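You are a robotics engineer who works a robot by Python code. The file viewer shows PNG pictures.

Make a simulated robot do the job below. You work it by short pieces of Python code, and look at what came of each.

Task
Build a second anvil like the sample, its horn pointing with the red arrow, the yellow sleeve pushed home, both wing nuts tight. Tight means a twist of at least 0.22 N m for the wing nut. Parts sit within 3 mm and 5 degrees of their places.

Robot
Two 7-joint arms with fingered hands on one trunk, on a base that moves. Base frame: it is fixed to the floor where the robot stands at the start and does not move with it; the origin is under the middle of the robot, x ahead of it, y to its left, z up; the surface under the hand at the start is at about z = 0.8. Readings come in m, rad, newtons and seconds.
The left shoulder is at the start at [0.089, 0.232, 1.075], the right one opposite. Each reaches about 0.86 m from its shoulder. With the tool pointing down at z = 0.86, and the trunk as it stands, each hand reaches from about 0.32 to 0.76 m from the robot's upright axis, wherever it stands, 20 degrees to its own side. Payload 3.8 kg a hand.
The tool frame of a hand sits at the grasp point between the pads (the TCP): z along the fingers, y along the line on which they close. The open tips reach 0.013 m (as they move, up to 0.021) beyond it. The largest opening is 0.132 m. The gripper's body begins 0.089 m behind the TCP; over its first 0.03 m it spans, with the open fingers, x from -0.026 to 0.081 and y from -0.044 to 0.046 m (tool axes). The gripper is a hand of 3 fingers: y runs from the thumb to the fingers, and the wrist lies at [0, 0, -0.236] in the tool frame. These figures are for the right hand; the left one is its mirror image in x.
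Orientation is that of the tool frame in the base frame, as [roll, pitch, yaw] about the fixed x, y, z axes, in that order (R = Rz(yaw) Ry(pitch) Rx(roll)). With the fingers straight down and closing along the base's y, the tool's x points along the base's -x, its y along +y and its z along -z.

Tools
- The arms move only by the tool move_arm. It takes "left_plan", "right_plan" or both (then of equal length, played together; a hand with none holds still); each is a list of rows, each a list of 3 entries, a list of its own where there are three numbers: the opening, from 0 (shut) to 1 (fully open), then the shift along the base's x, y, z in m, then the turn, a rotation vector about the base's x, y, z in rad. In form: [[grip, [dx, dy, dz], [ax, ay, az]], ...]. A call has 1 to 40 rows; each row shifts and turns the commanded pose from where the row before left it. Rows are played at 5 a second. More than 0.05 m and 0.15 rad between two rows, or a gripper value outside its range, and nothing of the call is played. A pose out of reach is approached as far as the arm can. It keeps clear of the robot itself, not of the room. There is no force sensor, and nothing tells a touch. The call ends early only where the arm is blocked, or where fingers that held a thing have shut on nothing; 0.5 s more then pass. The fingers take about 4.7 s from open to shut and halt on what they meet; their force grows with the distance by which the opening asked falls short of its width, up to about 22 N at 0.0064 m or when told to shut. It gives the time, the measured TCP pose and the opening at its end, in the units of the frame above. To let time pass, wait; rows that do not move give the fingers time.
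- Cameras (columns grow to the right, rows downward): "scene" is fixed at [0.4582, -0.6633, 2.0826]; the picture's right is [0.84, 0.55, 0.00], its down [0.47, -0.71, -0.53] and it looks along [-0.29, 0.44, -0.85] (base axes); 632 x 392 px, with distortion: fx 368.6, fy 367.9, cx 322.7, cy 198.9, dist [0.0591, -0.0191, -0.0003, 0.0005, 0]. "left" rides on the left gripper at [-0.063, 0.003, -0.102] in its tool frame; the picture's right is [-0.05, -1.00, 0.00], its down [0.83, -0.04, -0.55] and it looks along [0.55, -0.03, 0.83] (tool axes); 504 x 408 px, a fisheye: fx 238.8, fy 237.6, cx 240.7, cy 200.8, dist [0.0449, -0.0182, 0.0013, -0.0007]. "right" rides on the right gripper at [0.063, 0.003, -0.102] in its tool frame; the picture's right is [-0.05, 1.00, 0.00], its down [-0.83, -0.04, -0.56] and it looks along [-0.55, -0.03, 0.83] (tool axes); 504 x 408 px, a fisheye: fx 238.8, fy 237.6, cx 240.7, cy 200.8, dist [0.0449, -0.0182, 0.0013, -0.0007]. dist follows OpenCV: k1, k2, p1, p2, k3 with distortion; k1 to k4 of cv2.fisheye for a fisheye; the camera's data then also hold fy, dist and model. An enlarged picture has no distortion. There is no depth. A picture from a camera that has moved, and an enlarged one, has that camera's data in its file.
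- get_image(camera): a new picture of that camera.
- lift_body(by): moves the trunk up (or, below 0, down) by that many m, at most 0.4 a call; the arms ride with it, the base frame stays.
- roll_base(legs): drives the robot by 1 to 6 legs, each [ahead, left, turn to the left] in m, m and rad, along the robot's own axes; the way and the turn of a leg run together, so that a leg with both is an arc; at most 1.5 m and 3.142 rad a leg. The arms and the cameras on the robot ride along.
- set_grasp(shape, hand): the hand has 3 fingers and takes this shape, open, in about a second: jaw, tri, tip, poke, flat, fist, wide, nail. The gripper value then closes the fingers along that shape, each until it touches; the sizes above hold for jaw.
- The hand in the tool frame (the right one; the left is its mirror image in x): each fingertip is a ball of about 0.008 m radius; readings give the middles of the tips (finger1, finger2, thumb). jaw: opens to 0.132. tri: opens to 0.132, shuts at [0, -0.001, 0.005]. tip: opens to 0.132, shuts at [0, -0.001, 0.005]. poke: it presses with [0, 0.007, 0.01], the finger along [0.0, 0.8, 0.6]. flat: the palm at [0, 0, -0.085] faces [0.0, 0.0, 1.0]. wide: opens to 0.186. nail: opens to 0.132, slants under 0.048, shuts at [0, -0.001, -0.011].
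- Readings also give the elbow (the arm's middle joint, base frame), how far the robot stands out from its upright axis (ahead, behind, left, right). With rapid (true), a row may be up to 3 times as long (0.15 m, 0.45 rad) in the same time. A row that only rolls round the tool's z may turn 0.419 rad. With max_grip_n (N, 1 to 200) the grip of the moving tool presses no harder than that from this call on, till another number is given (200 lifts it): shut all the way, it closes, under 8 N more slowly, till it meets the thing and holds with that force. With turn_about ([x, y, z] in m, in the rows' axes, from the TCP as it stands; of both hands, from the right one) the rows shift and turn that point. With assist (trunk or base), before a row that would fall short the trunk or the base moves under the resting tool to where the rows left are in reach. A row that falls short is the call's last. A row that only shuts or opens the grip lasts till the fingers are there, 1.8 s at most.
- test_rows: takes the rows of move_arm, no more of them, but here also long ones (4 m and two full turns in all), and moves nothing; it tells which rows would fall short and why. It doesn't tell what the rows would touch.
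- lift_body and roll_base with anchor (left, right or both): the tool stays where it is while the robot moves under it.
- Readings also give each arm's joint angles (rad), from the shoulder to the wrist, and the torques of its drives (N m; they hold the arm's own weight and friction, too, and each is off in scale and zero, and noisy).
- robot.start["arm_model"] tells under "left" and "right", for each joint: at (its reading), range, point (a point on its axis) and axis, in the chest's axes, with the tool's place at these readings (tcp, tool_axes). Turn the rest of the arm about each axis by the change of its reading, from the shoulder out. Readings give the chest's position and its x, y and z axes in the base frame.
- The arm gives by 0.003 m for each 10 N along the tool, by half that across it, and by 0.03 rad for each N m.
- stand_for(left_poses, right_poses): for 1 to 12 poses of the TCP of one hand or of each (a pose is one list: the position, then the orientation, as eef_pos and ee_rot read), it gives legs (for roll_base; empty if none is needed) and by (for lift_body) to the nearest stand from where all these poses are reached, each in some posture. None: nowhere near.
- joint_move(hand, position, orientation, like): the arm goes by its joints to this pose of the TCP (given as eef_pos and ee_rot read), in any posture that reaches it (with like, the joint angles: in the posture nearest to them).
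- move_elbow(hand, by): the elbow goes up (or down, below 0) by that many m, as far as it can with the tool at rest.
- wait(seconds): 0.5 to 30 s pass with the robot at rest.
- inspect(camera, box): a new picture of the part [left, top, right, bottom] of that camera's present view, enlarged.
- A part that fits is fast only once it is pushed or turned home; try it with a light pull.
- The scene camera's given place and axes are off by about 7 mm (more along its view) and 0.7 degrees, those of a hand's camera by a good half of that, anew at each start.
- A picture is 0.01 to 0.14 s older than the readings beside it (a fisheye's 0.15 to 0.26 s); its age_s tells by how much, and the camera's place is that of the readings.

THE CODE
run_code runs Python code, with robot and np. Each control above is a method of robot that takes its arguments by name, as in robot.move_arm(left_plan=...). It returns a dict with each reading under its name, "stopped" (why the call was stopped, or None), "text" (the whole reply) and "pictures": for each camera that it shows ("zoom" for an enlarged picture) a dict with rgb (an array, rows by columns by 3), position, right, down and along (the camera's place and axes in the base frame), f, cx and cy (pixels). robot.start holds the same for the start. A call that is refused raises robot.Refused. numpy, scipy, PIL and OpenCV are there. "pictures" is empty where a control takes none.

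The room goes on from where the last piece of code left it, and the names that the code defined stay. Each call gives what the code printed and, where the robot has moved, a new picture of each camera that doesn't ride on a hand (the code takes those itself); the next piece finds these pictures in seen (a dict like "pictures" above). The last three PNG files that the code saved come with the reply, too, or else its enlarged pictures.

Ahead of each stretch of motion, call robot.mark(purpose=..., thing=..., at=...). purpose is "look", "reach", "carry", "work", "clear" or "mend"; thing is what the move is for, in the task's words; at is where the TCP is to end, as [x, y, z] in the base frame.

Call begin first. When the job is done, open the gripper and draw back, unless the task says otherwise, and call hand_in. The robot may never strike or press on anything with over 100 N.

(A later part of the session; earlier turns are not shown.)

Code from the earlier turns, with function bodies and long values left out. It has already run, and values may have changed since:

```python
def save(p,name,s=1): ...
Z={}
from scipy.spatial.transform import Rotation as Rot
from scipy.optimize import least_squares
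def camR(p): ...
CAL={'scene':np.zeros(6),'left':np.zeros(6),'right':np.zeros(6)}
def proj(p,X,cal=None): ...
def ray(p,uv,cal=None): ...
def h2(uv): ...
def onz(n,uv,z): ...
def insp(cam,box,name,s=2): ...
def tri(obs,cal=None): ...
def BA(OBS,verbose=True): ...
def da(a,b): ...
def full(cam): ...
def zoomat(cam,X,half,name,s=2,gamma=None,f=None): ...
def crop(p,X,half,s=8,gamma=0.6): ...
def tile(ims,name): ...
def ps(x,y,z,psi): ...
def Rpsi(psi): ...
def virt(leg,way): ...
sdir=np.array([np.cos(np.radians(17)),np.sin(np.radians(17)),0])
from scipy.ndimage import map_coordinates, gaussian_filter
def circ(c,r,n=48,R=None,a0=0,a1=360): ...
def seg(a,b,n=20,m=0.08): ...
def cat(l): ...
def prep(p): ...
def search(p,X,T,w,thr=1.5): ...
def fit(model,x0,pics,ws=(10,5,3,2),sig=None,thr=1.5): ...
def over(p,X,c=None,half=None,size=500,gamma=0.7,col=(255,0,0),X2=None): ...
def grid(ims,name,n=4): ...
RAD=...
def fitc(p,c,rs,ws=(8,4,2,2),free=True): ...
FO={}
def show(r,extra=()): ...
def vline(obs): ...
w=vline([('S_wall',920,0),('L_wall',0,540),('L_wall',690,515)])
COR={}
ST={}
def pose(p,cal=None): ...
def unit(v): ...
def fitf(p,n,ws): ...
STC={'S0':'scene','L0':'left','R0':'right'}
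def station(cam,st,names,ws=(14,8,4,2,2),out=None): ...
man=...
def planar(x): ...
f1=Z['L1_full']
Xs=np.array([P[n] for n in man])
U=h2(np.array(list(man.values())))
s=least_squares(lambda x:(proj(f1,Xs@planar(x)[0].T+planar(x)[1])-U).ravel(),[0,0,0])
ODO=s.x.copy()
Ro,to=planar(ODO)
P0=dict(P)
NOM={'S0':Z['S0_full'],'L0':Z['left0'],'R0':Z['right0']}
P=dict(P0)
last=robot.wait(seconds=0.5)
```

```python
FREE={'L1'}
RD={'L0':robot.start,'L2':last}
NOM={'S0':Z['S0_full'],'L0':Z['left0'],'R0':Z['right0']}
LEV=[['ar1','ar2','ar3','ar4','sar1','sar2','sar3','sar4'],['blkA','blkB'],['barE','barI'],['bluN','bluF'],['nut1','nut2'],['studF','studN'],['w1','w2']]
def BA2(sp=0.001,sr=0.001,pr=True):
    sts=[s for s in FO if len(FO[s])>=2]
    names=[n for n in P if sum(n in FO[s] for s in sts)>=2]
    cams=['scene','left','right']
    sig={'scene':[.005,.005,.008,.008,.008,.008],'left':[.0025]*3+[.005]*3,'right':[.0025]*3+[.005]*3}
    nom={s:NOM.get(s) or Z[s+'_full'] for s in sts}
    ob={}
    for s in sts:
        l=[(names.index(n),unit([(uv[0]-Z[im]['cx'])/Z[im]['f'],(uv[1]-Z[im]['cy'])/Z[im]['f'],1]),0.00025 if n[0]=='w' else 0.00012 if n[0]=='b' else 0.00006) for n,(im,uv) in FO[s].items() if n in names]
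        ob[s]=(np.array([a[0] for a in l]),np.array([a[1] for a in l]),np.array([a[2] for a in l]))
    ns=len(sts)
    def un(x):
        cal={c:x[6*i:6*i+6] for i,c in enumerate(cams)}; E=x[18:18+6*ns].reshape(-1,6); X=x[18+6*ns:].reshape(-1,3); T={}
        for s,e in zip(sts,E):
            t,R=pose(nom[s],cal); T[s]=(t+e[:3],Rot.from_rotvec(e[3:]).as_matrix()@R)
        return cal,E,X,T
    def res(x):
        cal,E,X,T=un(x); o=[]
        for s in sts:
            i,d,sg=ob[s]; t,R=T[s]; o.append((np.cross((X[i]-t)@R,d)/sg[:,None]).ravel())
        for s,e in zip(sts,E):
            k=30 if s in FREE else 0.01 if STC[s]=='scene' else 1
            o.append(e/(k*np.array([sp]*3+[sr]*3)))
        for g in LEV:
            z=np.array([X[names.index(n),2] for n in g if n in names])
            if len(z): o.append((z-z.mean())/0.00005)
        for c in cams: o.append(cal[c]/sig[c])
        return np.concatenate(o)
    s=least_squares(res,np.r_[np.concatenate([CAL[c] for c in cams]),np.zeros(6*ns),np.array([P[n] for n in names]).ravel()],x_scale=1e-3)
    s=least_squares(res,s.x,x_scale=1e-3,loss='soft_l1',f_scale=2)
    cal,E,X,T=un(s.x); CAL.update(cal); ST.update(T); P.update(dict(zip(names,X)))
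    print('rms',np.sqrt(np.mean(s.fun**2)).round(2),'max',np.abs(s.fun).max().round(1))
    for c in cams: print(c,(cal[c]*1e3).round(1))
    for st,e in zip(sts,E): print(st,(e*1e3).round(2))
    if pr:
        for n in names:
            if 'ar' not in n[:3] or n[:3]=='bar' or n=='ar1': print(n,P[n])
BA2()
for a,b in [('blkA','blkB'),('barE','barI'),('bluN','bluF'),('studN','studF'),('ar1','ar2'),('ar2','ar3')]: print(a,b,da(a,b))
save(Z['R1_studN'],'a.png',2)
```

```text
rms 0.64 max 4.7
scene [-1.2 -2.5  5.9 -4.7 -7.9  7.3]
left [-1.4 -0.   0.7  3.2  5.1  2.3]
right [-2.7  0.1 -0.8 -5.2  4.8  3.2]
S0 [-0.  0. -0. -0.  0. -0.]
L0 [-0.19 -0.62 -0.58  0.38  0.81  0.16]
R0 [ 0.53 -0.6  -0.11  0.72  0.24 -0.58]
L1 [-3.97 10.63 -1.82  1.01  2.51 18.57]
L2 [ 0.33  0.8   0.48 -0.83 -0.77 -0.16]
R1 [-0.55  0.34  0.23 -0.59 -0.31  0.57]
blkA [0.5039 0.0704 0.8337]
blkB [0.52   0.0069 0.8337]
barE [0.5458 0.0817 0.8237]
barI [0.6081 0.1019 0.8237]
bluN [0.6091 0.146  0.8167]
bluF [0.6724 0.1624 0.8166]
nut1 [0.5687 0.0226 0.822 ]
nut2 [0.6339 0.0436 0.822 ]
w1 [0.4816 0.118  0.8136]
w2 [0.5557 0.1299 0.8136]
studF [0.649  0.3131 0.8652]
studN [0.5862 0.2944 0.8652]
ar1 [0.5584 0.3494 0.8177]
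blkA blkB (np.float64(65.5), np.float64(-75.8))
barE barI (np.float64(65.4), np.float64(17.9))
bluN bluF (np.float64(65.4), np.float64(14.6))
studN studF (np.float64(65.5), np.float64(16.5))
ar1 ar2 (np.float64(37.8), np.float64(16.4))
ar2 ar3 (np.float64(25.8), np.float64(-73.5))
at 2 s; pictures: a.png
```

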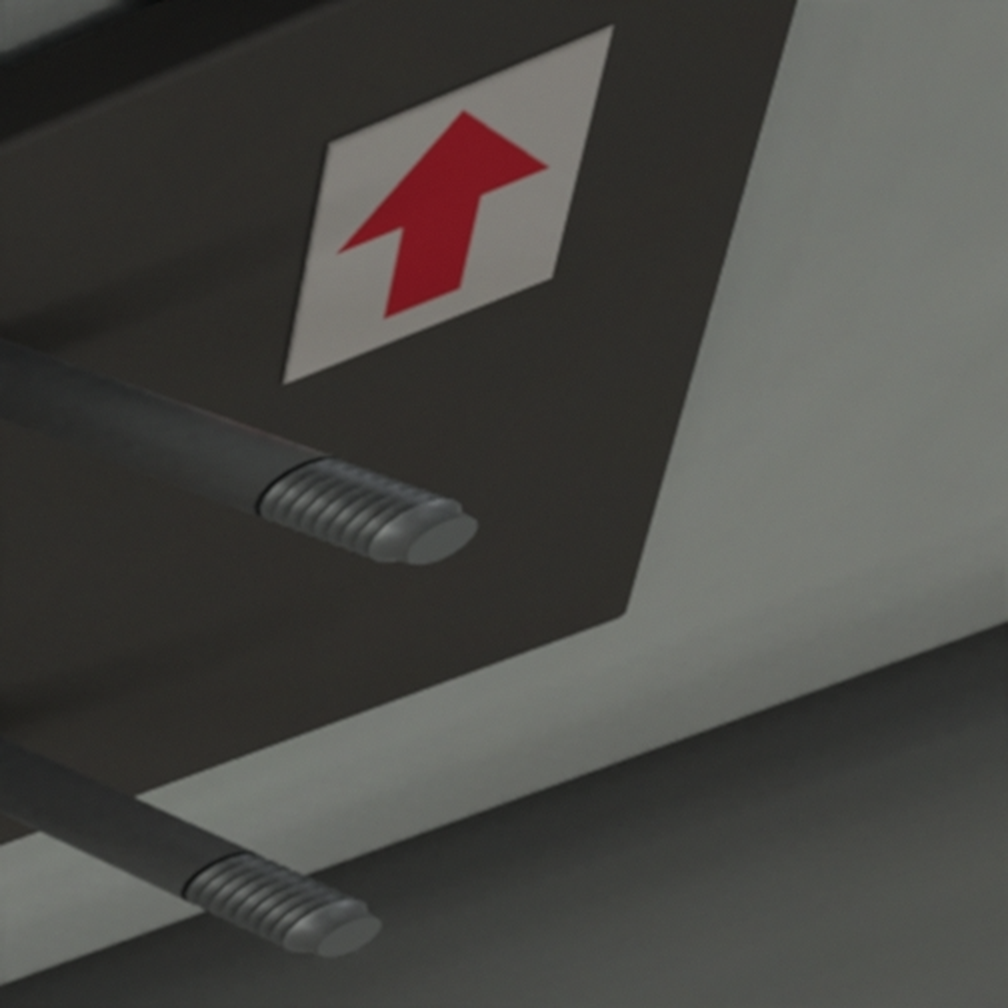

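```python
from scipy.interpolate import PchipInterpolator
CMD={'p':np.array(last['left_eef_pos']),'psi':np.degrees(last['left_ee_rot'][2]),'g':1.0}
WM=0.132
def plan(way,vs=0.04,vr=0.135,nmin=2,ease=True,gfrac=0.8):
    """way: list of (pos,psi,width or None); one flowing path"""
    pts=[np.r_[CMD['p'],np.radians(CMD['psi'])]]+[np.r_[w[0],np.radians(w[1])] for w in way]; pts=np.array(pts)
    cost=lambda D: np.maximum(np.linalg.norm(D[:,:3],axis=1)/vs,np.abs(D[:,3])/vr)
    L=np.r_[0,np.cumsum(cost(np.diff(pts,axis=0))+1e-6)]
    sp=PchipInterpolator(L,pts); tt=np.linspace(0,L[-1],800); D=sp(tt); A=np.r_[0,np.cumsum(cost(np.diff(D,axis=0))+1e-12)]
    n=max(nmin,int(np.ceil(A[-1]+(1.5 if ease else 0)))); wv=np.ones(n)
    if ease and n>=4: wv[0]=0.5; wv[-2]=0.7; wv[-1]=0.3
    ts=np.interp(np.r_[0,np.cumsum(wv)]/wv.sum()*A[-1],A,tt); Qp=sp(ts); Qp[-1]=pts[-1]
    gs=[CMD['g']]
    for w in way: gs.append(gs[-1] if len(w)<3 or w[2] is None else w[2]/WM)
    G=np.interp(ts[1:],L,gs)
    rows=[[float(np.clip(g,0,1)),d[:3].tolist(),[0.,0.,float(d[3])]] for g,d in zip(G,np.diff(Qp,axis=0))]
    return rows
def play(rows,**kw):
    global last
    for i in range(0,len(rows),40):
        ch=rows[i:i+40]; last=robot.move_arm(left_plan=ch,**kw)
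        CMD['p']=CMD['p']+np.sum([r[1] for r in ch],0); CMD['psi']+=np.degrees(sum(r[2][2] for r in ch)); CMD['g']=ch[-1][0]
        if last['stopped']: print('STOPPED',last['text']); raise RuntimeError('stopped')
    return last
def go(way,kw={},**k): return play(plan(way,**k),**kw)
def grip(w,n=1,**kw): return play([[w/WM,[0,0,0],[0,0,0]]]*n,**kw)
def settle():
    global last
    last=robot.wait(seconds=0.5); return last
def rep():
    r=last; print('t',r['clock'],'cmd',CMD['p'],round(CMD['psi'],2),'| read',r['left_eef_pos'],r['left_ee_rot'],round(np.degrees(r['left_ee_rot'][2])%360,2),'w',r['left_width'])
    print('  tips',r['left_fingertips'],'q',r['left_joint angles'],'tau',r['left_joint torques'],'elbow',r['left_elbow'],'chest',r['chest position'])
blk=(P['blkA']+P['blkB'])/2
robot.mark(purpose='reach',thing='black block',at=[*blk[:2].tolist(),0.831])
rows=plan([([0.53,0.10,0.99],245,0.07),([*blk[:2],0.885],284.2,0.046)]); print(len(rows),robot.test_rows(left_plan=rows)['text'])
play(rows); print(last['text']); settle(); rep()
f=full('left'); save(f,'left.png',2)
```

```text
17 every row is in reach
left fingertips at the last pose, as now bent (base frame): [[0.437, 0.031, 0.882], [0.443, 0.008, 0.882], [0.584, 0.056, 0.883]]
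clock: 5.4
left_eef_pos: [0.5114, 0.0377, 0.8854]
left_ee_rot: [3.14, -0.004, -1.323]
left_width: 0.0463
left_shape: jaw
left_fingertips: [[-0.0116, 0.0317, 0.004], [0.0117, 0.031, 0.0054], [-0.0002, -0.0298, 0.004]]
left_joint angles: [2.471, 1.208, -1.88, 1.993, -1.215, 1.25, 1.649]
left_joint torques: [17.3, 0.86, 7.62, -2.81, 0.1, -0.11, -0.03]
left_elbow: [0.4343, 0.3151, 1.2045]
right_eef_pos: [0.3644, -0.1438, 1.0392]
right_ee_rot: [-3.141, 0.001, 2.894]
right_width: 0.1321
right_shape: jaw
right_fingertips: [[0.0119, 0.0739, 0.0051], [-0.012, 0.0741, 0.0053], [0.0003, -0.0748, 0.0041]]
right_joint angles: [2.204, 0.871, -0.878, 1.979, 2.026, -1.936, 0.171]
right_joint torques: [10.71, 4.08, 4.18, -2.62, -0.08, 0.16, 0.11]
right_elbow: [0.3181, -0.4126, 1.1555]
left joints allow a turn about the tool's z of: [4.712, -1.396]
trunk travel left (down, up): [-0.358, 0.123]
robot x, y, heading: [0.0181, -0.0028, -0.248]
stands out: [0.534, 0.28, 0.483, 0.395]
chest position: [0.0646, -0.0139, 1.057]
chest axes: [[0.8535, -0.2128, -0.4757], [0.242, 0.9703, 0.0], [0.4616, -0.1151, 0.8796]]
t 5.9 cmd [0.5119 0.0387 0.885 ] 284.2 | read [0.5115, 0.0377, 0.8858] [3.139, -0.003, -1.323] 284.2 w 0.0465
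  tips [[-0.0116, 0.0317, 0.004], [0.0117, 0.031, 0.0054], [-0.0002, -0.0298, 0.004]] q [2.471, 1.21, -1.878, 1.993, -1.215, 1.25, 1.646] tau [17.9, 0.79, 7.39, -2.72, 0.02, -0.07, -0.03] elbow [0.4343, 0.3151, 1.2045] chest [0.0646, -0.0139, 1.057]
at 6 s; pictures: scene, left.png
```

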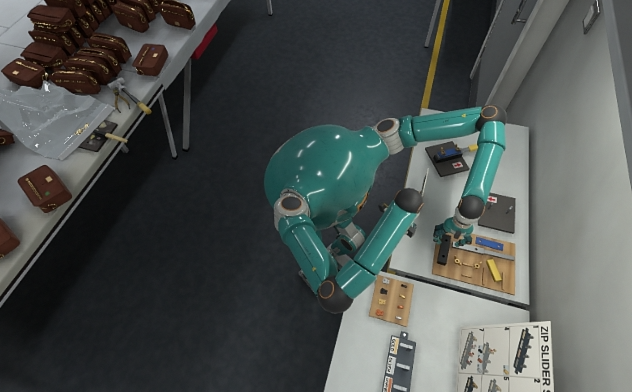

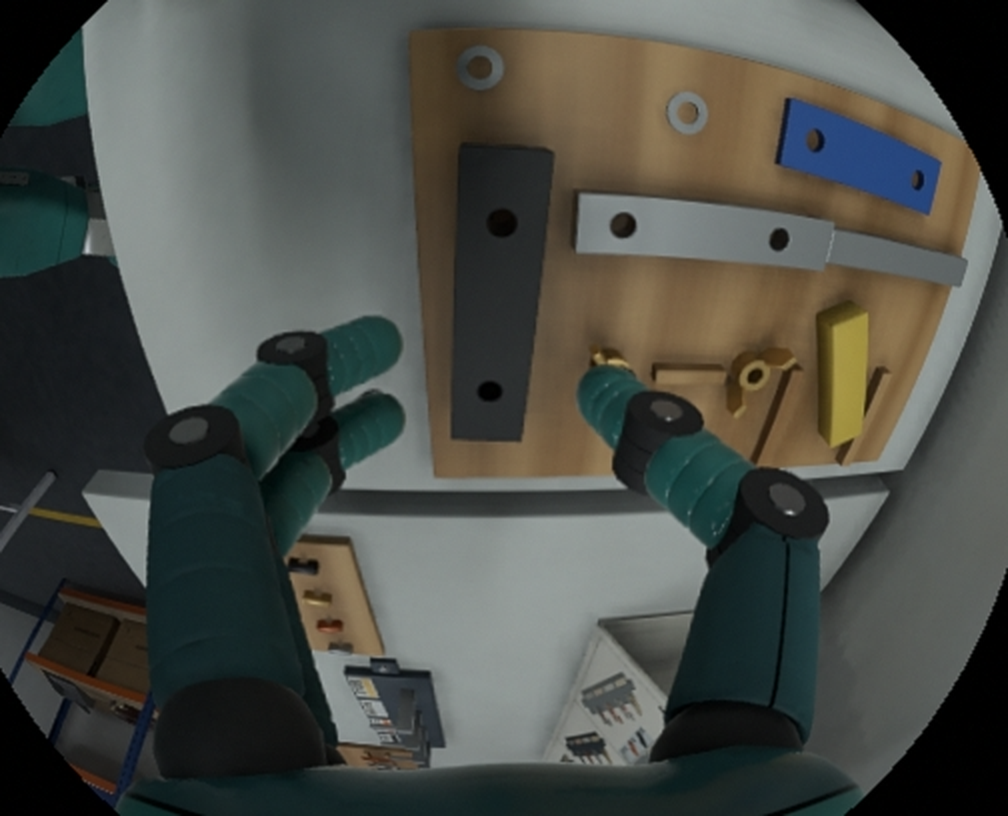

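```python
station('left','L3',['blkA','blkB','barE','barI','bluN','bluF','nut2','w1','w2'],ws=(24,12,6,3,2)); RD['L3']=last
BA2()
def Rtool(r): return Rot.from_euler('xyz',r['left_ee_rot']).as_matrix()
for st in RD:
    r=RD[st]; n=NOM.get(st) or Z[st+'_full']; R=Rtool(r)
    print(st,'nominal cam in tool',R.T@(n['position']-r['left_eef_pos']),'solved',R.T@(ST[st][0]-r['left_eef_pos']),Rot.from_matrix(R.T@camR(n)).as_rotvec())
zoomat('scene',np.array(last['left_eef_pos']),26,'a',gamma=0.7);
```

```text
L3 blkA [ 1.46 -0.76] dr -0.17 (0.29, 11, 16) BAD
L3 blkB [ 3.65 -2.68] dr -1.75 (0.76, 17, 27) BAD
L3 barE [-3.6   0.41] dr 0.12 (0.59, 9, 15) BAD
L3 barI [-3.4   0.53] dr 0.01 (0.74, 9, 18) BAD
L3 bluN [ 1.   -1.47] dr -4.79 (0.1, 46, 51) 
L3 bluF [ 5.3  -3.08] dr -0.07 (0.14, 51, 51) 
L3 nut2 [-0.13  0.55] dr -2.26 (0.63, 18, 29) BAD
L3 w1 [-0.88  1.46] dr -0.06 (0.54, 13, 22) BAD
L3 w2 [ 3.16 -0.27] dr 0.0 (0.63, 23, 40) BAD
rms 0.98 max 8.3
scene [ 1.2 -2.6 14.9 -4.7 -6.8  9. ]
left [ 2.4 -0.6  1.   3.6  4.3  3.1]
right [-2.2  1.9 -0.8 -5.3  3.6  4.8]
S0 [-0.  0. -0. -0.  0. -0.]
L0 [-0.23 -1.56  0.35  0.13  0.76 -0.7 ]
R0 [ 0.79 -1.12 -0.    0.64  0.23 -0.69]
L1 [-4.18 10.72 -0.83  0.94  2.57 17.66]
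L2 [ 0.06  0.97  1.45 -0.91 -0.67 -1.06]
R1 [-0.42  0.84  0.28 -0.52 -0.32  0.61]
L3 [-0.1   0.38 -3.2  -0.05  0.34  2.52]
blkA [0.5042 0.0687 0.8377]
blkB [0.52   0.0058 0.8377]
barE [0.5458 0.0799 0.8278]
barI [0.6075 0.0997 0.8278]
bluN [0.6085 0.1434 0.8208]
bluF [0.6713 0.1595 0.8208]
nut1 [0.5683 0.0212 0.8261]
nut2 [0.633  0.0419 0.8261]
w1 [0.4822 0.1159 0.8178]
w2 [0.5557 0.1276 0.8178]
studF [0.6484 0.3088 0.8689]
studN [0.5862 0.2905 0.8689]
ar1 [0.5588 0.345  0.8218]
L0 nominal cam in tool [-0.0644  0.0054 -0.1026] solved [-0.0643  0.0015 -0.1018] [-0.453   0.4751 -1.5714]
L2 nominal cam in tool [-0.0625  0.0028 -0.1033] solved [-0.0624  0.0013 -0.1036] [-0.4541  0.476  -1.5701]
L3 nominal cam in tool [-0.0631  0.0023 -0.1026] solved [-0.0636 -0.0001 -0.0983] [-0.4515  0.4776 -1.5683]
at 6 s; pictures: L3.png, a.png
```

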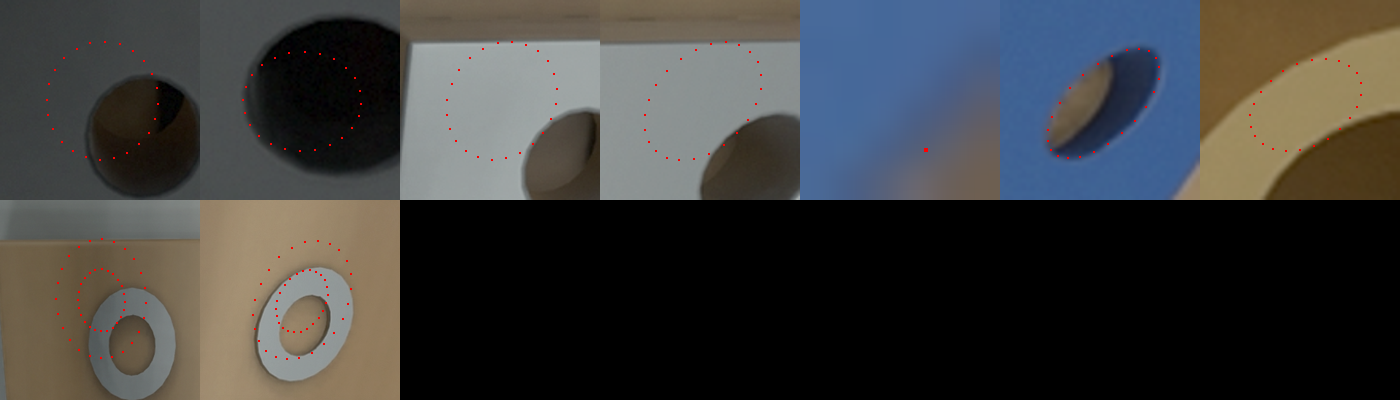

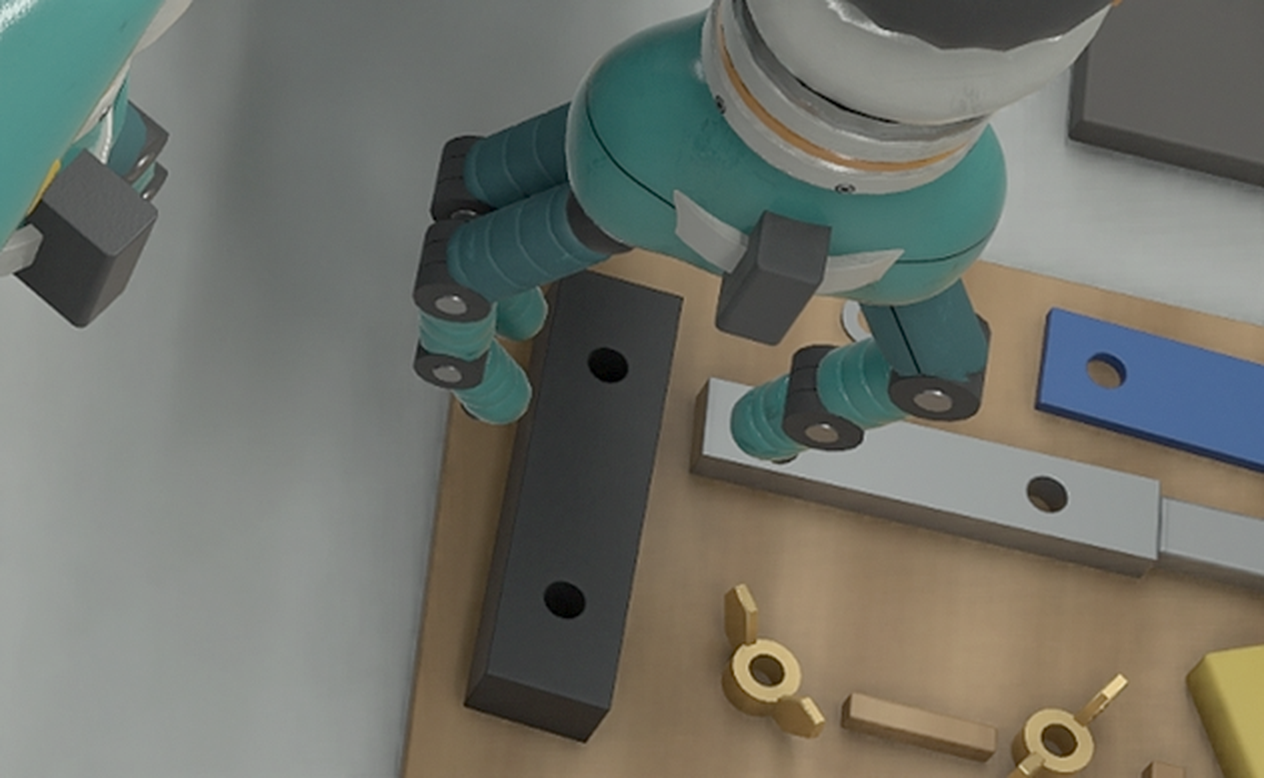

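```python
def coarse(p,X,T,rng):
    g=prep(p); u=proj(p,X); t=proj(p,X+T*1e-4)-u; t/=np.linalg.norm(t,axis=1)[:,None]; n=np.c_[t[:,1],-t[:,0]]
    g=gaussian_filter(g,(1.5,1.5,0)); gy,gx=np.gradient(g,axis=(0,1)); H,W=g.shape[:2]
    s=np.arange(-rng,rng+1,1 if rng<30 else 2); du,dv=np.meshgrid(s,s); sc=np.zeros(du.shape)
    for (a,b),nn in zip(u,n):
        iu=np.clip(np.round(a+du).astype(int),0,W-1); iv=np.clip(np.round(b+dv).astype(int),0,H-1)
        A=np.linalg.norm(gx[iv,iu]*nn[0]+gy[iv,iu]*nn[1],axis=-1); B=np.linalg.norm(gx[iv,iu]*nn[1]-gy[iv,iu]*nn[0],axis=-1)
        sc+=np.sqrt(np.clip(A-1.5*B,0,10))
    k=np.unravel_index(np.argmax(sc),sc.shape); return np.array([du[k],dv[k]])
def hit(p,uv,z):
    t,d=ray(p,uv); return t+d*(z-t[2])/d[2]
def pxmm(p,c): return max(np.linalg.norm(proj(p,c+e)-proj(p,c)) for e in (np.array([1e-3,0,0]),np.array([0,1e-3,0])))
def findc(p,c,rs,mm=3):
    c=np.array(c,float)
    if mm:
        X,T=cat([circ(c,r) for r in rs]); c=hit(p,proj(p,c)[0]+coarse(p,X,T,int(mm*pxmm(p,c))+1),c[2])
    return fitc(p,c,rs,(5,3,2,2) if pxmm(p,c)>3 else (3,2,2))
def fitf(p,n,mm):
    c=P[n]
    if n in RAD: return findc(p,c,RAD[n],mm)
    ds=[unit(P[k]-c) for k in COR[n]]
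    m=lambda x,p: cat([seg([x[0],x[1],c[2]],np.array([x[0],x[1],c[2]])+d*0.012,14) for d in ds])
    X,T=cat([seg(c,c+d*0.022,20) for d in ds]); c=hit(p,proj(p,c)[0]+coarse(p,X,T,int(mm*pxmm(p,c))+1),c[2])
    x,q=fit(m,c[:2],[p],(5,3,2),sig=np.array([.01,.01]),thr=4); return np.array([x[0],x[1],c[2]]),0,q,m(x,p)[0]
def station(cam,st,names,mm=3,out=None,quiet=False):
    f=dict(full(cam)); f['st']=st; ims=[]; FO.setdefault(st,{}); Z[st+'_full']=f; STC[st]=cam
    if cam=='left': RD[st]=last; CM[st]=(CMD['p'].copy(),CMD['psi'])
    H,W=f['rgb'].shape[:2]
    for n in names:
        u,v=proj(f,P[n])[0]
        if not(3<u<W-3 and 3<v<H-3): print(n,'out'); continue
        dist=np.linalg.norm(P[n]-f['position'])
        p=zoomat(cam,P[n],min(26 if cam=='scene' else max(10,240*0.03/dist),u,v,W-u,H-v),st+'_'+n,0,f=f); p['st']=st
        try: c,dr,q,X=fitf(p,n,mm)
        except Exception as e: print(n,'fail',e); continue
        good=q[0]<0.6 and q[1]>0.65*len(X) and abs(dr)<0.0004
        if good: FO[st][n]=(st+'_'+n,proj(p,c)[0])
        if not quiet or not good: print(st,n,np.round((c-P[n])[:2]*1e3,2),'dr',round(dr*1e3,2),q,'' if good else 'BAD')
        ims.append(over(p,X[::2],c,int(np.abs(proj(p,X)-proj(p,c)).max()*1.6)+3,200))
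    if out!=False: grid(ims,(out or st)+'.png',7)
CM={}
FO['L3']={}; ST.pop('L3'); BA2(pr=False)
station('left','L3',['blkA','blkB','barE','barI','bluN','bluF','nut2','w1','w2'],mm=8)
BA2()
for st in RD:
    r=RD[st]; n=NOM.get(st) or Z[st+'_full']; R=Rtool(r)
    print(st,'nominal cam in tool',R.T@(n['position']-r['left_eef_pos']),'solved',R.T@(ST[st][0]-r['left_eef_pos']),Rot.from_matrix(R.T@camR(n)).as_rotvec())
```

```text
rms 0.64 max 4.7
scene [-1.2 -2.5  5.9 -4.7 -7.9  7.3]
left [-1.4 -0.   0.7  3.2  5.1  2.3]
right [-2.7  0.1 -0.8 -5.2  4.8  3.2]
S0 [-0.  0. -0. -0.  0. -0.]
L0 [-0.19 -0.62 -0.58  0.38  0.81  0.16]
R0 [ 0.53 -0.6  -0.11  0.72  0.24 -0.58]
L1 [-3.97 10.63 -1.82  1.01  2.51 18.57]
L2 [ 0.33  0.8   0.48 -0.83 -0.77 -0.16]
R1 [-0.55  0.34  0.23 -0.59 -0.31  0.57]
L3 blkA [ 5.8  -2.48] dr 0.2 (0.36, 45, 51) 
L3 blkB [ 5.62 -1.94] dr 0.09 (0.41, 40, 51) 
L3 barE [ 5.58 -2.69] dr 0.21 (0.3, 49, 51) 
L3 barI [ 5.33 -2.88] dr 0.05 (0.17, 51, 51) 
L3 bluN [ 5.56 -3.06] dr 0.03 (0.07, 51, 51) 
L3 bluF [ 5.3  -3.09] dr -0.07 (0.14, 51, 51) 
L3 nut2 [ 5.08 -2.57] dr 0.05 (0.08, 51, 51) 
L3 w1 [ 6.25 -2.95] dr -0.04 (0.71, 62, 99) BAD
L3 w2 [ 5.66 -3.09] dr -0.03 (0.45, 94, 99) 
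rms 0.64 max 4.8
scene [-1.6 -0.7  1.1 -4.3 -6.9  7.8]
left [-2.7 -2.8 -1.3  3.4  3.8  2.2]
right [-2.7  1.4  0.6 -5.3  4.8  4.4]
S0 [-0. -0.  0. -0.  0. -0.]
L0 [-0.14 -0.8  -0.52  0.08  0.6  -0.18]
R0 [ 0.71 -0.71 -0.15  0.74  0.16 -0.57]
L1 [-3.93 10.67 -1.85  0.75  2.52 18.23]
L2 [ 0.37  0.78  0.45 -1.06 -0.78 -0.5 ]
R1 [-0.39  0.39  0.19 -0.57 -0.24  0.53]
L3 [-0.44  0.31  0.02 -0.34  0.44  0.68]
blkA [0.507  0.0707 0.832 ]
blkB [0.5231 0.007  0.832 ]
barE [0.5491 0.082  0.822 ]
barI [0.6117 0.1022 0.822 ]
bluN [0.6127 0.1465 0.8151]
bluF [0.6763 0.163  0.815 ]
nut1 [0.572  0.0226 0.8203]
nut2 [0.6375 0.0436 0.8203]
w1 [0.4847 0.1185 0.8119]
w2 [0.5591 0.1304 0.8119]
studF [0.6529 0.3142 0.8639]
studN [0.5898 0.2955 0.8639]
ar1 [0.562  0.3508 0.8162]
L0 nominal cam in tool [-0.0644  0.0054 -0.1026] solved [-0.0672  0.0075 -0.1016] [-0.453   0.4751 -1.5714]
L2 nominal cam in tool [-0.0625  0.0028 -0.1033] solved [-0.0656  0.0065 -0.1033] [-0.4541  0.476  -1.5701]
L3 nominal cam in tool [-0.0631  0.0023 -0.1026] solved [-0.0665  0.0055 -0.1021] [-0.4515  0.4776 -1.5683]
at 6 s; pictures: L3.png
```

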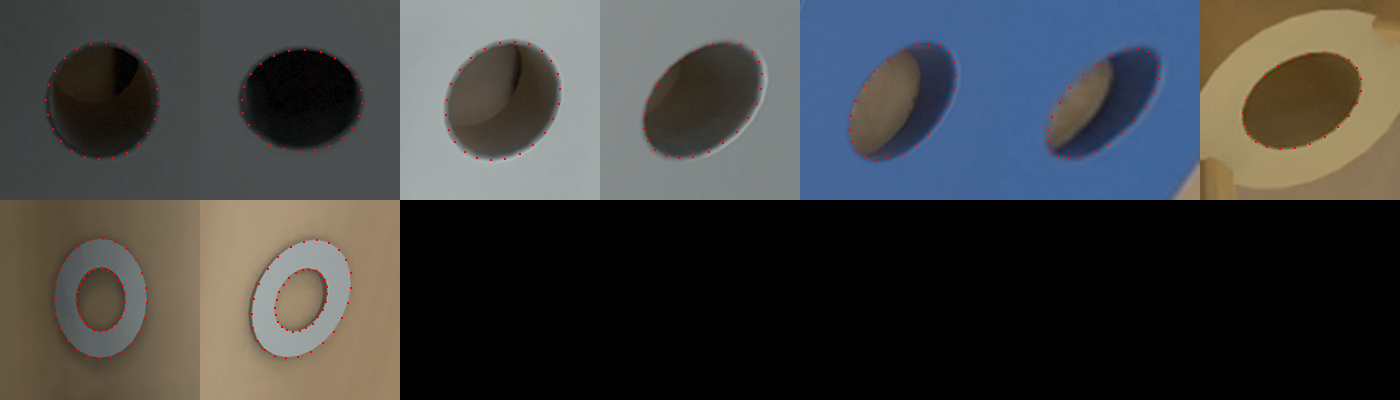

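```python
def sil(c,r,p,dirn,n=24,span=70):
    t,_=pose(p); v=c-t; D=np.linalg.norm(v); v/=D
    e1=unit(dirn-(dirn@v)*v); e2=np.cross(v,e1)
    return circ(c-v*r*r/D,r*np.sqrt(1-(r/D)**2),n,np.c_[e1,e2,v],-span,span)
R=Rtool(last); T0=np.array(last['left_eef_pos']); ims=[]
for i,tp in enumerate(last['left_fingertips']):
    c=T0+R@np.array(tp); dn=R@unit([0,-np.sign(tp[1])*0.8,0.6])
    pl=zoomat('left',c,30,'tmp',0); pl['st']='L3'; psn=zoomat('scene',c,15,'tmp',0); psn['st']='S0'
    m=lambda x,p: sil(x[:3].copy(),x[3],p,dn)
    x,q=fit(m,[*c,0.008],[pl,psn],(14,8,4,3),sig=np.array([.01,.01,.01,.001]))
    print(i,(x[:3]-c)*1e3,x[3],q,'in tool',R.T@(x[:3]-c)*1e3)
    for p in (pl,psn): ims.append(over(p,m(x,p)[0],x[:3],int(pxmm(p,c)*14),300))
grid(ims,'a.png',6)
```

```text
0 [2.2523 1.4216 1.0888] 0.00753858085147289 (0.56, 36, 52) in tool [-0.8225 -2.5294 -1.0978]
1 [1.3061 1.567  2.4114] 0.007690511857239549 (0.59, 36, 52) in tool [-1.1915 -1.6443 -2.4192]
2 [2.0547 1.2295 1.3321] 0.008150785285007801 (0.36, 35, 50) in tool [-0.684  -2.2901 -1.3401]
at 6 s; pictures: a.png
```

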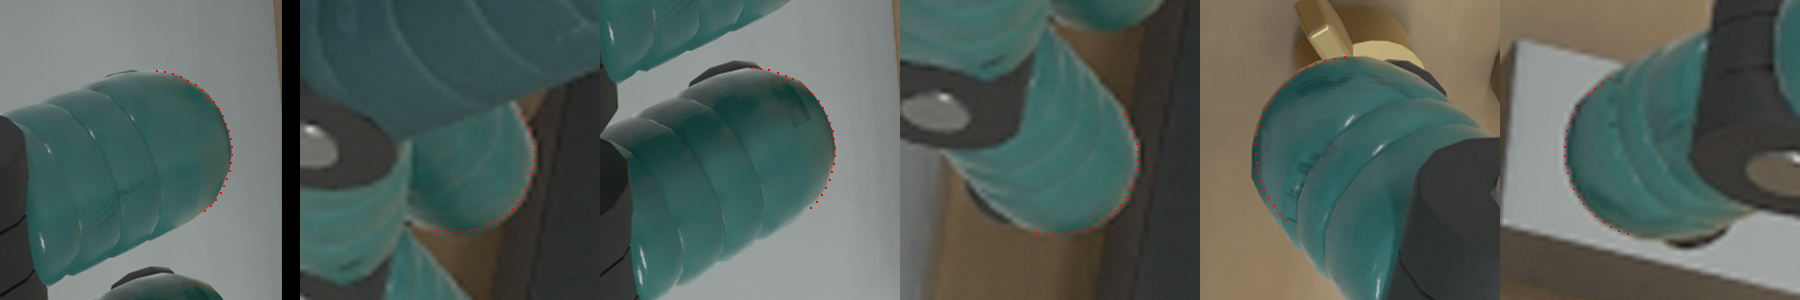

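```python
MT=np.array([-0.0656,0.0077,-0.1007])
MR=Rot.from_matrix(np.array([Rtool(RD[s]).T@ST[s][1] for s in RD])).mean().as_matrix()
def vtool(st):
    t,R=ST[st]; Rt=R@MR.T; return t-Rt@MT,Rt
def yawof(R): return np.degrees(np.arctan2(R[1,0],R[0,0]))%360
t,R=vtool('L3'); OFF=t-CMD['p']; print(OFF,yawof(R),R[:,2])
blk=(P['blkA']+P['blkB'])/2
tg=np.r_[blk[:2],0.828]-OFF
go([(tg+[0,0,0.025],284.2),(tg,284.2)],vs=0.02)
grip(0); settle(); rep()
station('left','L4',['barE','barI','bluN','bluF','w1','w2'],mm=3)
f=full('left'); save(f,'left.png',2)
```

```text
[0.0016 0.0004 0.0023] 284.17653337082754 [-0.0002 -0.0036 -1.    ]
t 9.4 cmd [0.5134 0.0384 0.8257] 284.2 | read [0.5126, 0.0374, 0.8277] [3.139, -0.003, -1.323] 284.2 w 0.0265
  tips [[-0.0121, 0.0192, 0.0044], [0.0126, 0.0184, 0.0045], [-0.0004, -0.022, 0.003]] q [2.37, 1.162, -1.932, 2.002, -1.326, 1.131, 1.689] tau [18.68, 0.97, 7.57, -2.14, 0.15, -0.08, 0.01] elbow [0.4464, 0.3037, 1.1821] chest [0.0641, -0.0133, 1.0577]
L4 barE [-0.74 -0.06] dr 0.12 (0.31, 50, 51) 
L4 barI [-1.06 -0.14] dr 0.03 (0.1, 51, 51) 
L4 bluN [-1.05 -0.3 ] dr -0.0 (0.06, 51, 51) 
bluF out
L4 w1 [-0.36 -0.37] dr 0.01 (0.83, 47, 82) BAD
L4 w2 [-0.87 -0.38] dr -0.01 (0.21, 99, 99)
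at 9 s; pictures: scene, L4.png, left.png
```

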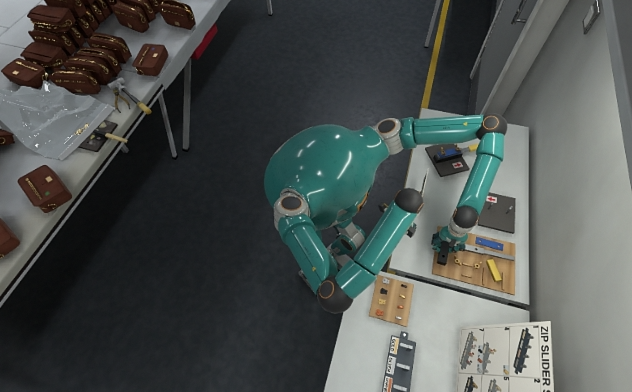

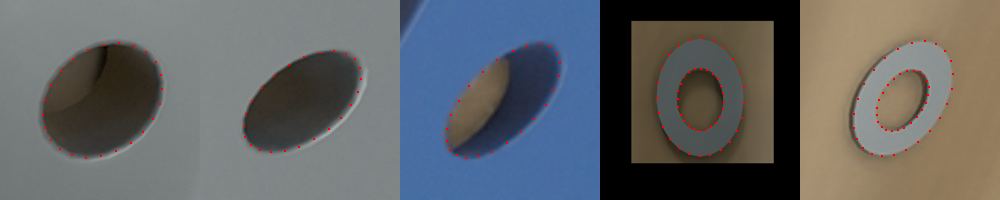

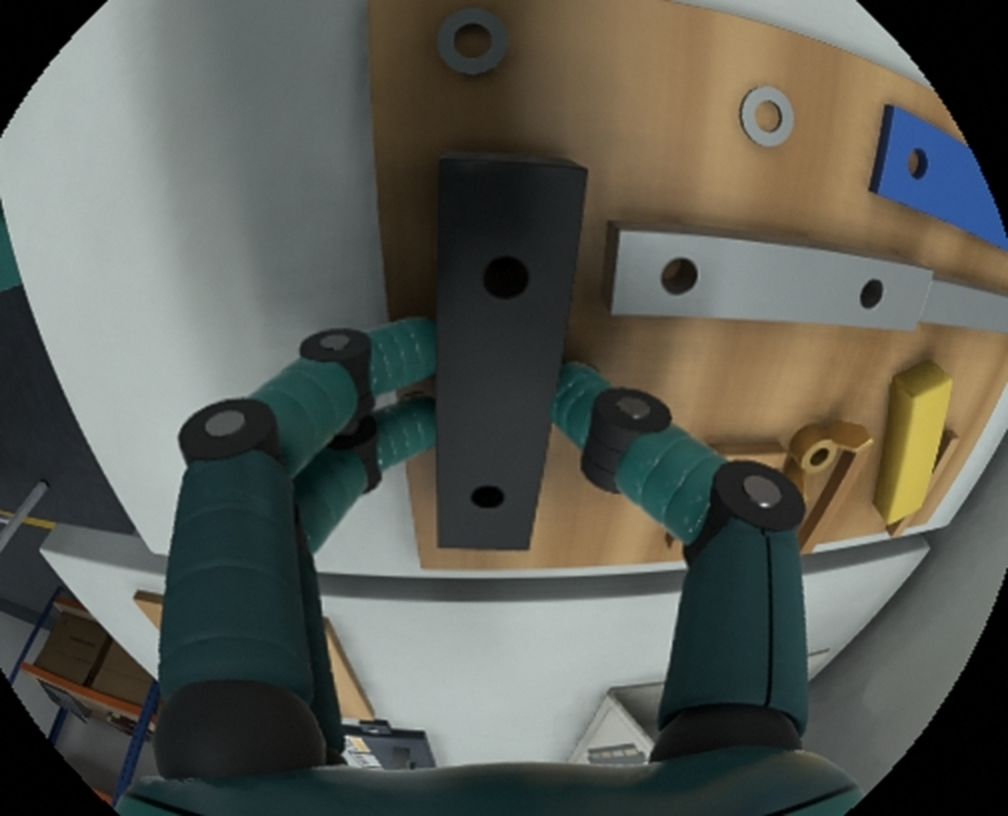

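```python
mid=(P['studN']+P['studF'])/2; AX=unit(P['studF']-P['studN']); PSI=180+np.degrees(np.arctan2(AX[1],AX[0])); print(mid,PSI)
robot.mark(purpose='carry',thing='black block',at=[*mid[:2].tolist(),0.834])
p0=CMD['p'].copy(); tg=np.r_[mid[:2],0.891]-OFF-Rpsi(PSI).apply([0,-0.0016,0])
go([(p0+[0,0,0.012],284.2),(p0+[0.002,0.004,0.045],284.2),((p0+tg)/2*[1,1,0]+[0,0,0.91],240),(tg+[-0.008,-0.02,0.012],PSI+3),(tg,PSI)],vs=0.03,vr=0.12)
settle(); rep()
f=full('left'); save(f,'left.png',2)
zoomat('scene',mid+[0,0,0.01],24,'a',gamma=0.6); zoomat('right',mid+[0,0,0.01],20,'b',gamma=0.6);
```

```text
[0.6214 0.3049 0.8639] 196.47791981482354
t 14.3 cmd [0.6193 0.306  0.8887] 196.48 | read [0.6193, 0.3053, 0.8901] [-3.141, -0.002, -2.856] 196.36 w 0.0263
  tips [[-0.0121, 0.0192, 0.0044], [0.0126, 0.0184, 0.0045], [-0.0004, -0.022, 0.003]] q [2.302, 1.698, -1.866, 1.632, -1.281, 1.431, -0.695] tau [16.15, -1.35, 10.14, -2.89, 0.0, -0.1, 0.01] elbow [0.3575, 0.443, 1.1611] chest [0.0659, -0.014, 1.056]
at 14 s; pictures: scene, left.png, a.png, b.png
```

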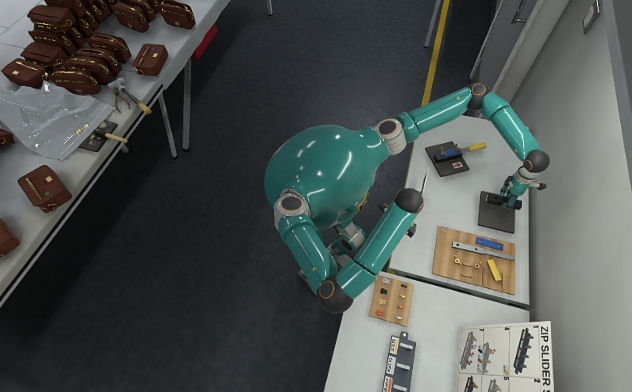

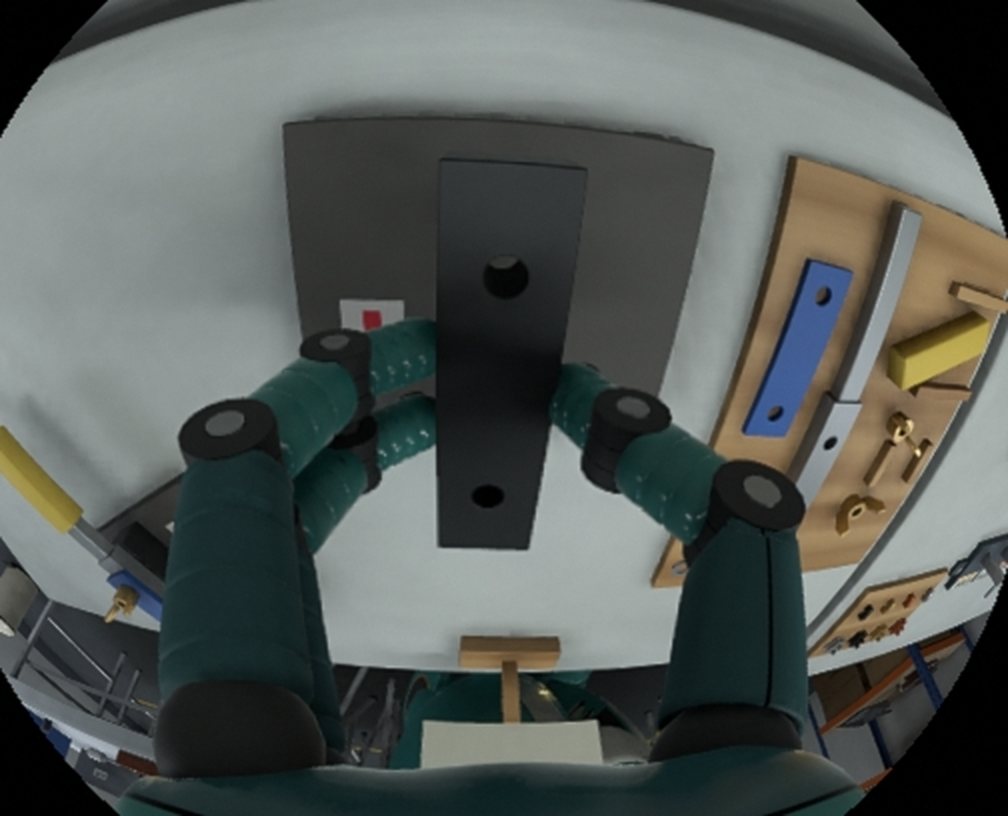

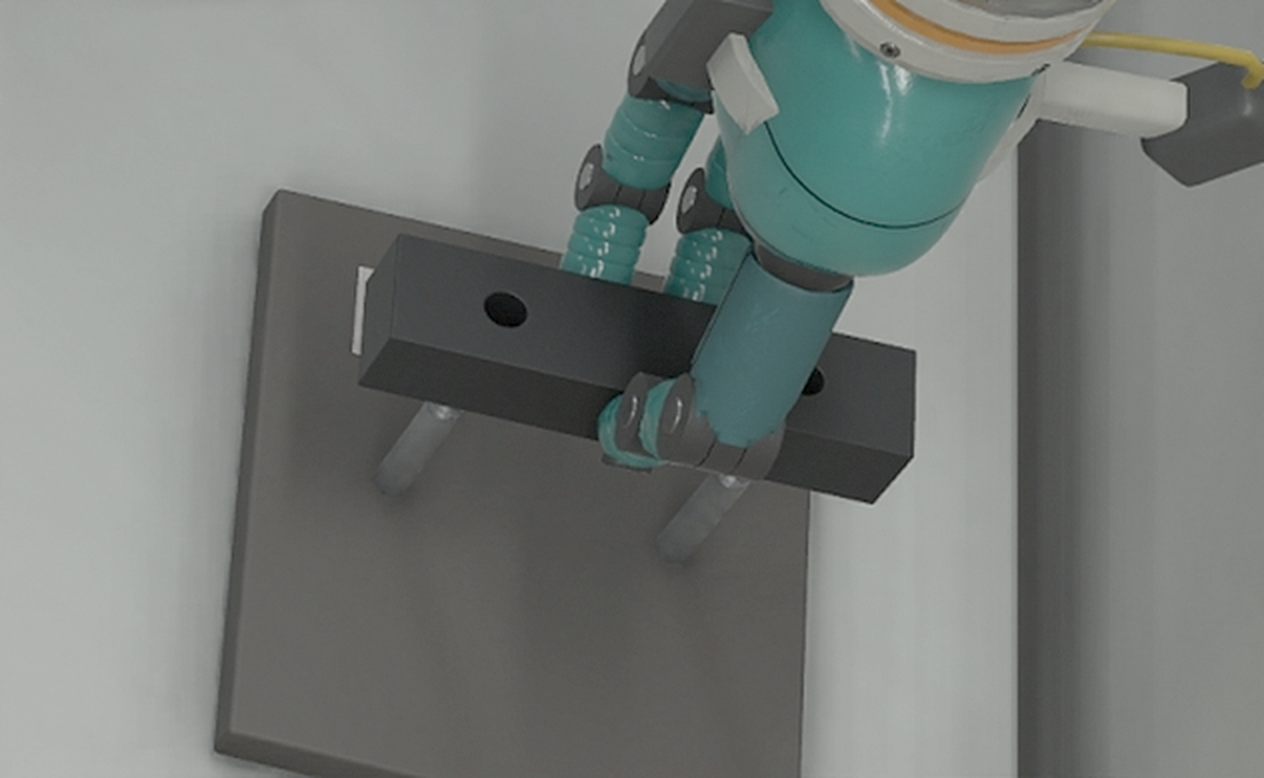

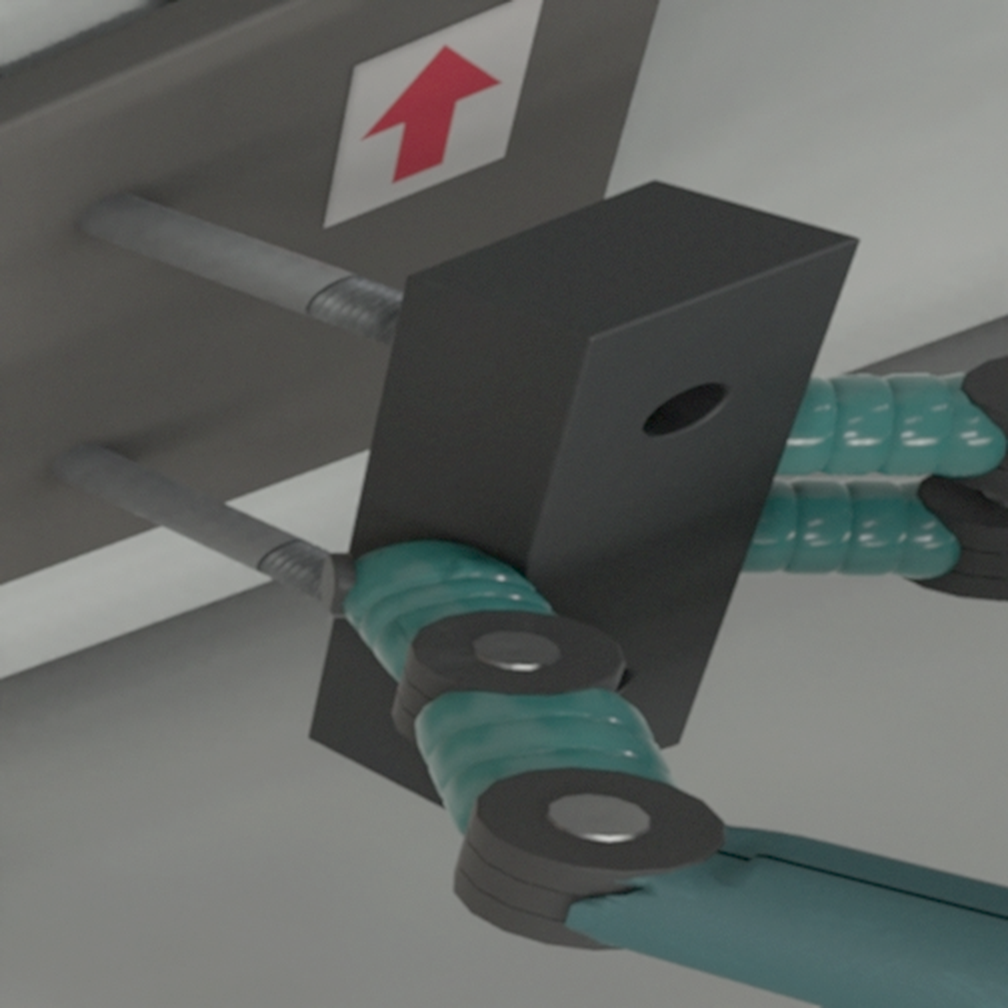

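```python
def pnp(st,sp=0.001,sr=0.002):
    nom=Z[st+'_full']; t0,R0=pose(nom,CAL)
    l=[(P[n],unit([(uv[0]-Z[im]['cx'])/Z[im]['f'],(uv[1]-Z[im]['cy'])/Z[im]['f'],1]),0.00025 if n[0]=='w' else 0.00012 if n[0]=='b' else 0.00006) for n,(im,uv) in FO[st].items()]
    X=np.array([a[0] for a in l]); d=np.array([a[1] for a in l]); sg=np.array([a[2] for a in l])
    T=lambda e:(t0+e[:3],Rot.from_rotvec(e[3:]).as_matrix()@R0)
    s=least_squares(lambda e:np.r_[(np.cross((X-T(e)[0])@T(e)[1],d)/sg[:,None]).ravel(),e/np.array([sp]*3+[sr]*3)],np.zeros(6),x_scale=1e-3,loss='soft_l1',f_scale=2)
    ST[st]=T(s.x); print('pnp',st,len(l),(s.x*1e3).round(2),'max',np.abs(s.fun).max().round(1))
    if STC[st]=='left':
        t,R=vtool(st); print('  vtool',t,round(yawof(R),2),'z',R[:,2],'OFF',((t-CMD['p'])*1e3).round(2))
cnt={'left':5,'right':2}
def loc(cam,names,mm=3,out=False):
    st=cam[0].upper()+str(cnt[cam]); cnt[cam]+=1; station(cam,st,names,mm,out=out,quiet=True); pnp(st); CUR[cam]=st; return st
CUR={'scene':'S0'}
def zm(cam,X,half,name='tmp',s=0,gamma=0.65):
    p=zoomat(cam,X,half,name,s,gamma); p['st']=CUR[cam]; return p
def boxedges(lo,hi,cam_local,step=0.003,skip=()):
    lo=np.array(lo);hi=np.array(hi); out=[]
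    for a in range(3):
        b,c=[k for k in range(3) if k!=a]
        for sb in (0,1):
            for sc in (0,1):
                vb=cam_local[b]>hi[b] if sb else cam_local[b]<lo[b]; vc=cam_local[c]>hi[c] if sc else cam_local[c]<lo[c]
                if not(vb or vc) or (b,sb) in skip or (c,sc) in skip: continue
                p=np.zeros(3); p[b]=(lo,hi)[sb][b]; p[c]=(lo,hi)[sc][c]; q=p.copy(); p[a]=lo[a]; q[a]=hi[a]
                out.append(seg(p,q,max(3,int((hi[a]-lo[a])/step))))
    return out
def Rpart(x): return (Rot.from_euler('z',x[5])*Rot.from_euler('y',x[4])*Rot.from_euler('x',x[3])).as_matrix()
def fitpart(local,x0,pics,sig,ws=(14,8,4,3,2),name='a.png',size=500,thr=1.5):
    x0=np.array(x0,float); cl={id(p):Rpart(x0).T@(pose(p)[0]-x0[:3]) for p in pics}
    def m(x,p):
        X,T=local(x[6:],cl[id(p)]); R=Rpart(x); return X@R.T+x[:3],T@R.T
    x,q=fit(m,x0,pics,ws,sig=np.array(sig),thr=thr)
    if name: grid([over(p,m(x,p)[0],size=size) for p in pics],name,3 if len(pics)!=4 else 2)
    print('fit',x[:3],'rpy',np.degrees(x[3:6]).round(2),'extra',(x[6:]*1e3).round(2),q); return x
HS=np.linalg.norm(P['studF']-P['studN'])/2; AY=np.array([-AX[1],AX[0],0])
def holepart(lo,hi):
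    lo=np.array(lo);hi=np.array(hi)
    def local(e,cl):
        X,T=cat(boxedges(lo,hi,cl)); X=X*(1+e[:3]/(hi-lo))
        return cat([(X,T),circ([HS,0,0],.0049,36),circ([-HS,0,0],.0049,36)])
    return local
def holeerr(x,h):
    R=Rpart(x); o=[]
    for s,n in ((-1,'studN'),(1,'studF')):
        d=x[:3]+R@[s*HS,0,-h]-P[n]; o.append(d); print(n,'hole bottom - stud top: along %.2f across %.2f up %.2f'%(d@AX*1e3,d@AY*1e3,d[2]*1e3))
    return np.mean(o,0),np.degrees(x[5])-(PSI-180)
pnp('L4')
loc('left',['bluN','bluF','barI','nut1','nut2','ar2','ar3'],out='l'); loc('right',['ar1','ar2','ar3','ar4','w1'])
c=np.r_[mid[:2],0.8945]
pics=[zm('right',c-[0,0,.01],20),zm('scene',c,22),zm('left',c+AX*0.03,70),zm('left',c-AX*0.035,45)]
xb=fitpart(holepart([-.0573,-.0144,-.0218],[.0573,.0144,0]),[*c,0,0,np.radians(PSI-180),0,0,0],pics,[.01]*3+[.1]*3+[.001]*3)
print(holeerr(xb,.0218))
```

```text
pnp L4 4 [ 0.48  0.15  0.45  0.15 -0.34 -0.32] max 0.5
  vtool [0.5154 0.0389 0.8293] 284.2 z [ 0.0003 -0.0034 -1.    ] OFF [-103.89 -267.07  -59.45]
L5 nut2 [ 0.67 -0.47] dr 0.3 (0.42, 29, 41) BAD
pnp L5 6 [-0.24  0.39  0.58  1.36 -0.11 -0.36] max 0.9
  vtool [0.6198 0.3051 0.8912] 196.45 z [ 0.001   0.0009 -1.    ] OFF [ 0.5  -0.86  2.5 ]
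pnp R2 5 [ 0.44 -0.45 -0.02 -0.47 -0.81  0.24] max 1.0
fit [0.6194 0.3053 0.8932] rpy [-0.32 -0.25 16.46] extra [ 0.58  1.01 -0.41] (0.37, 491, 605)
studN hole bottom - stud top: along -1.63 across 0.90 up 7.31
studF hole bottom - stud top: along -1.63 across 0.87 up 7.61
(array([-0.0018,  0.0004,  0.0075]), np.float64(-0.021076293357410236))
at 14 s; pictures: l.png, a.png
```

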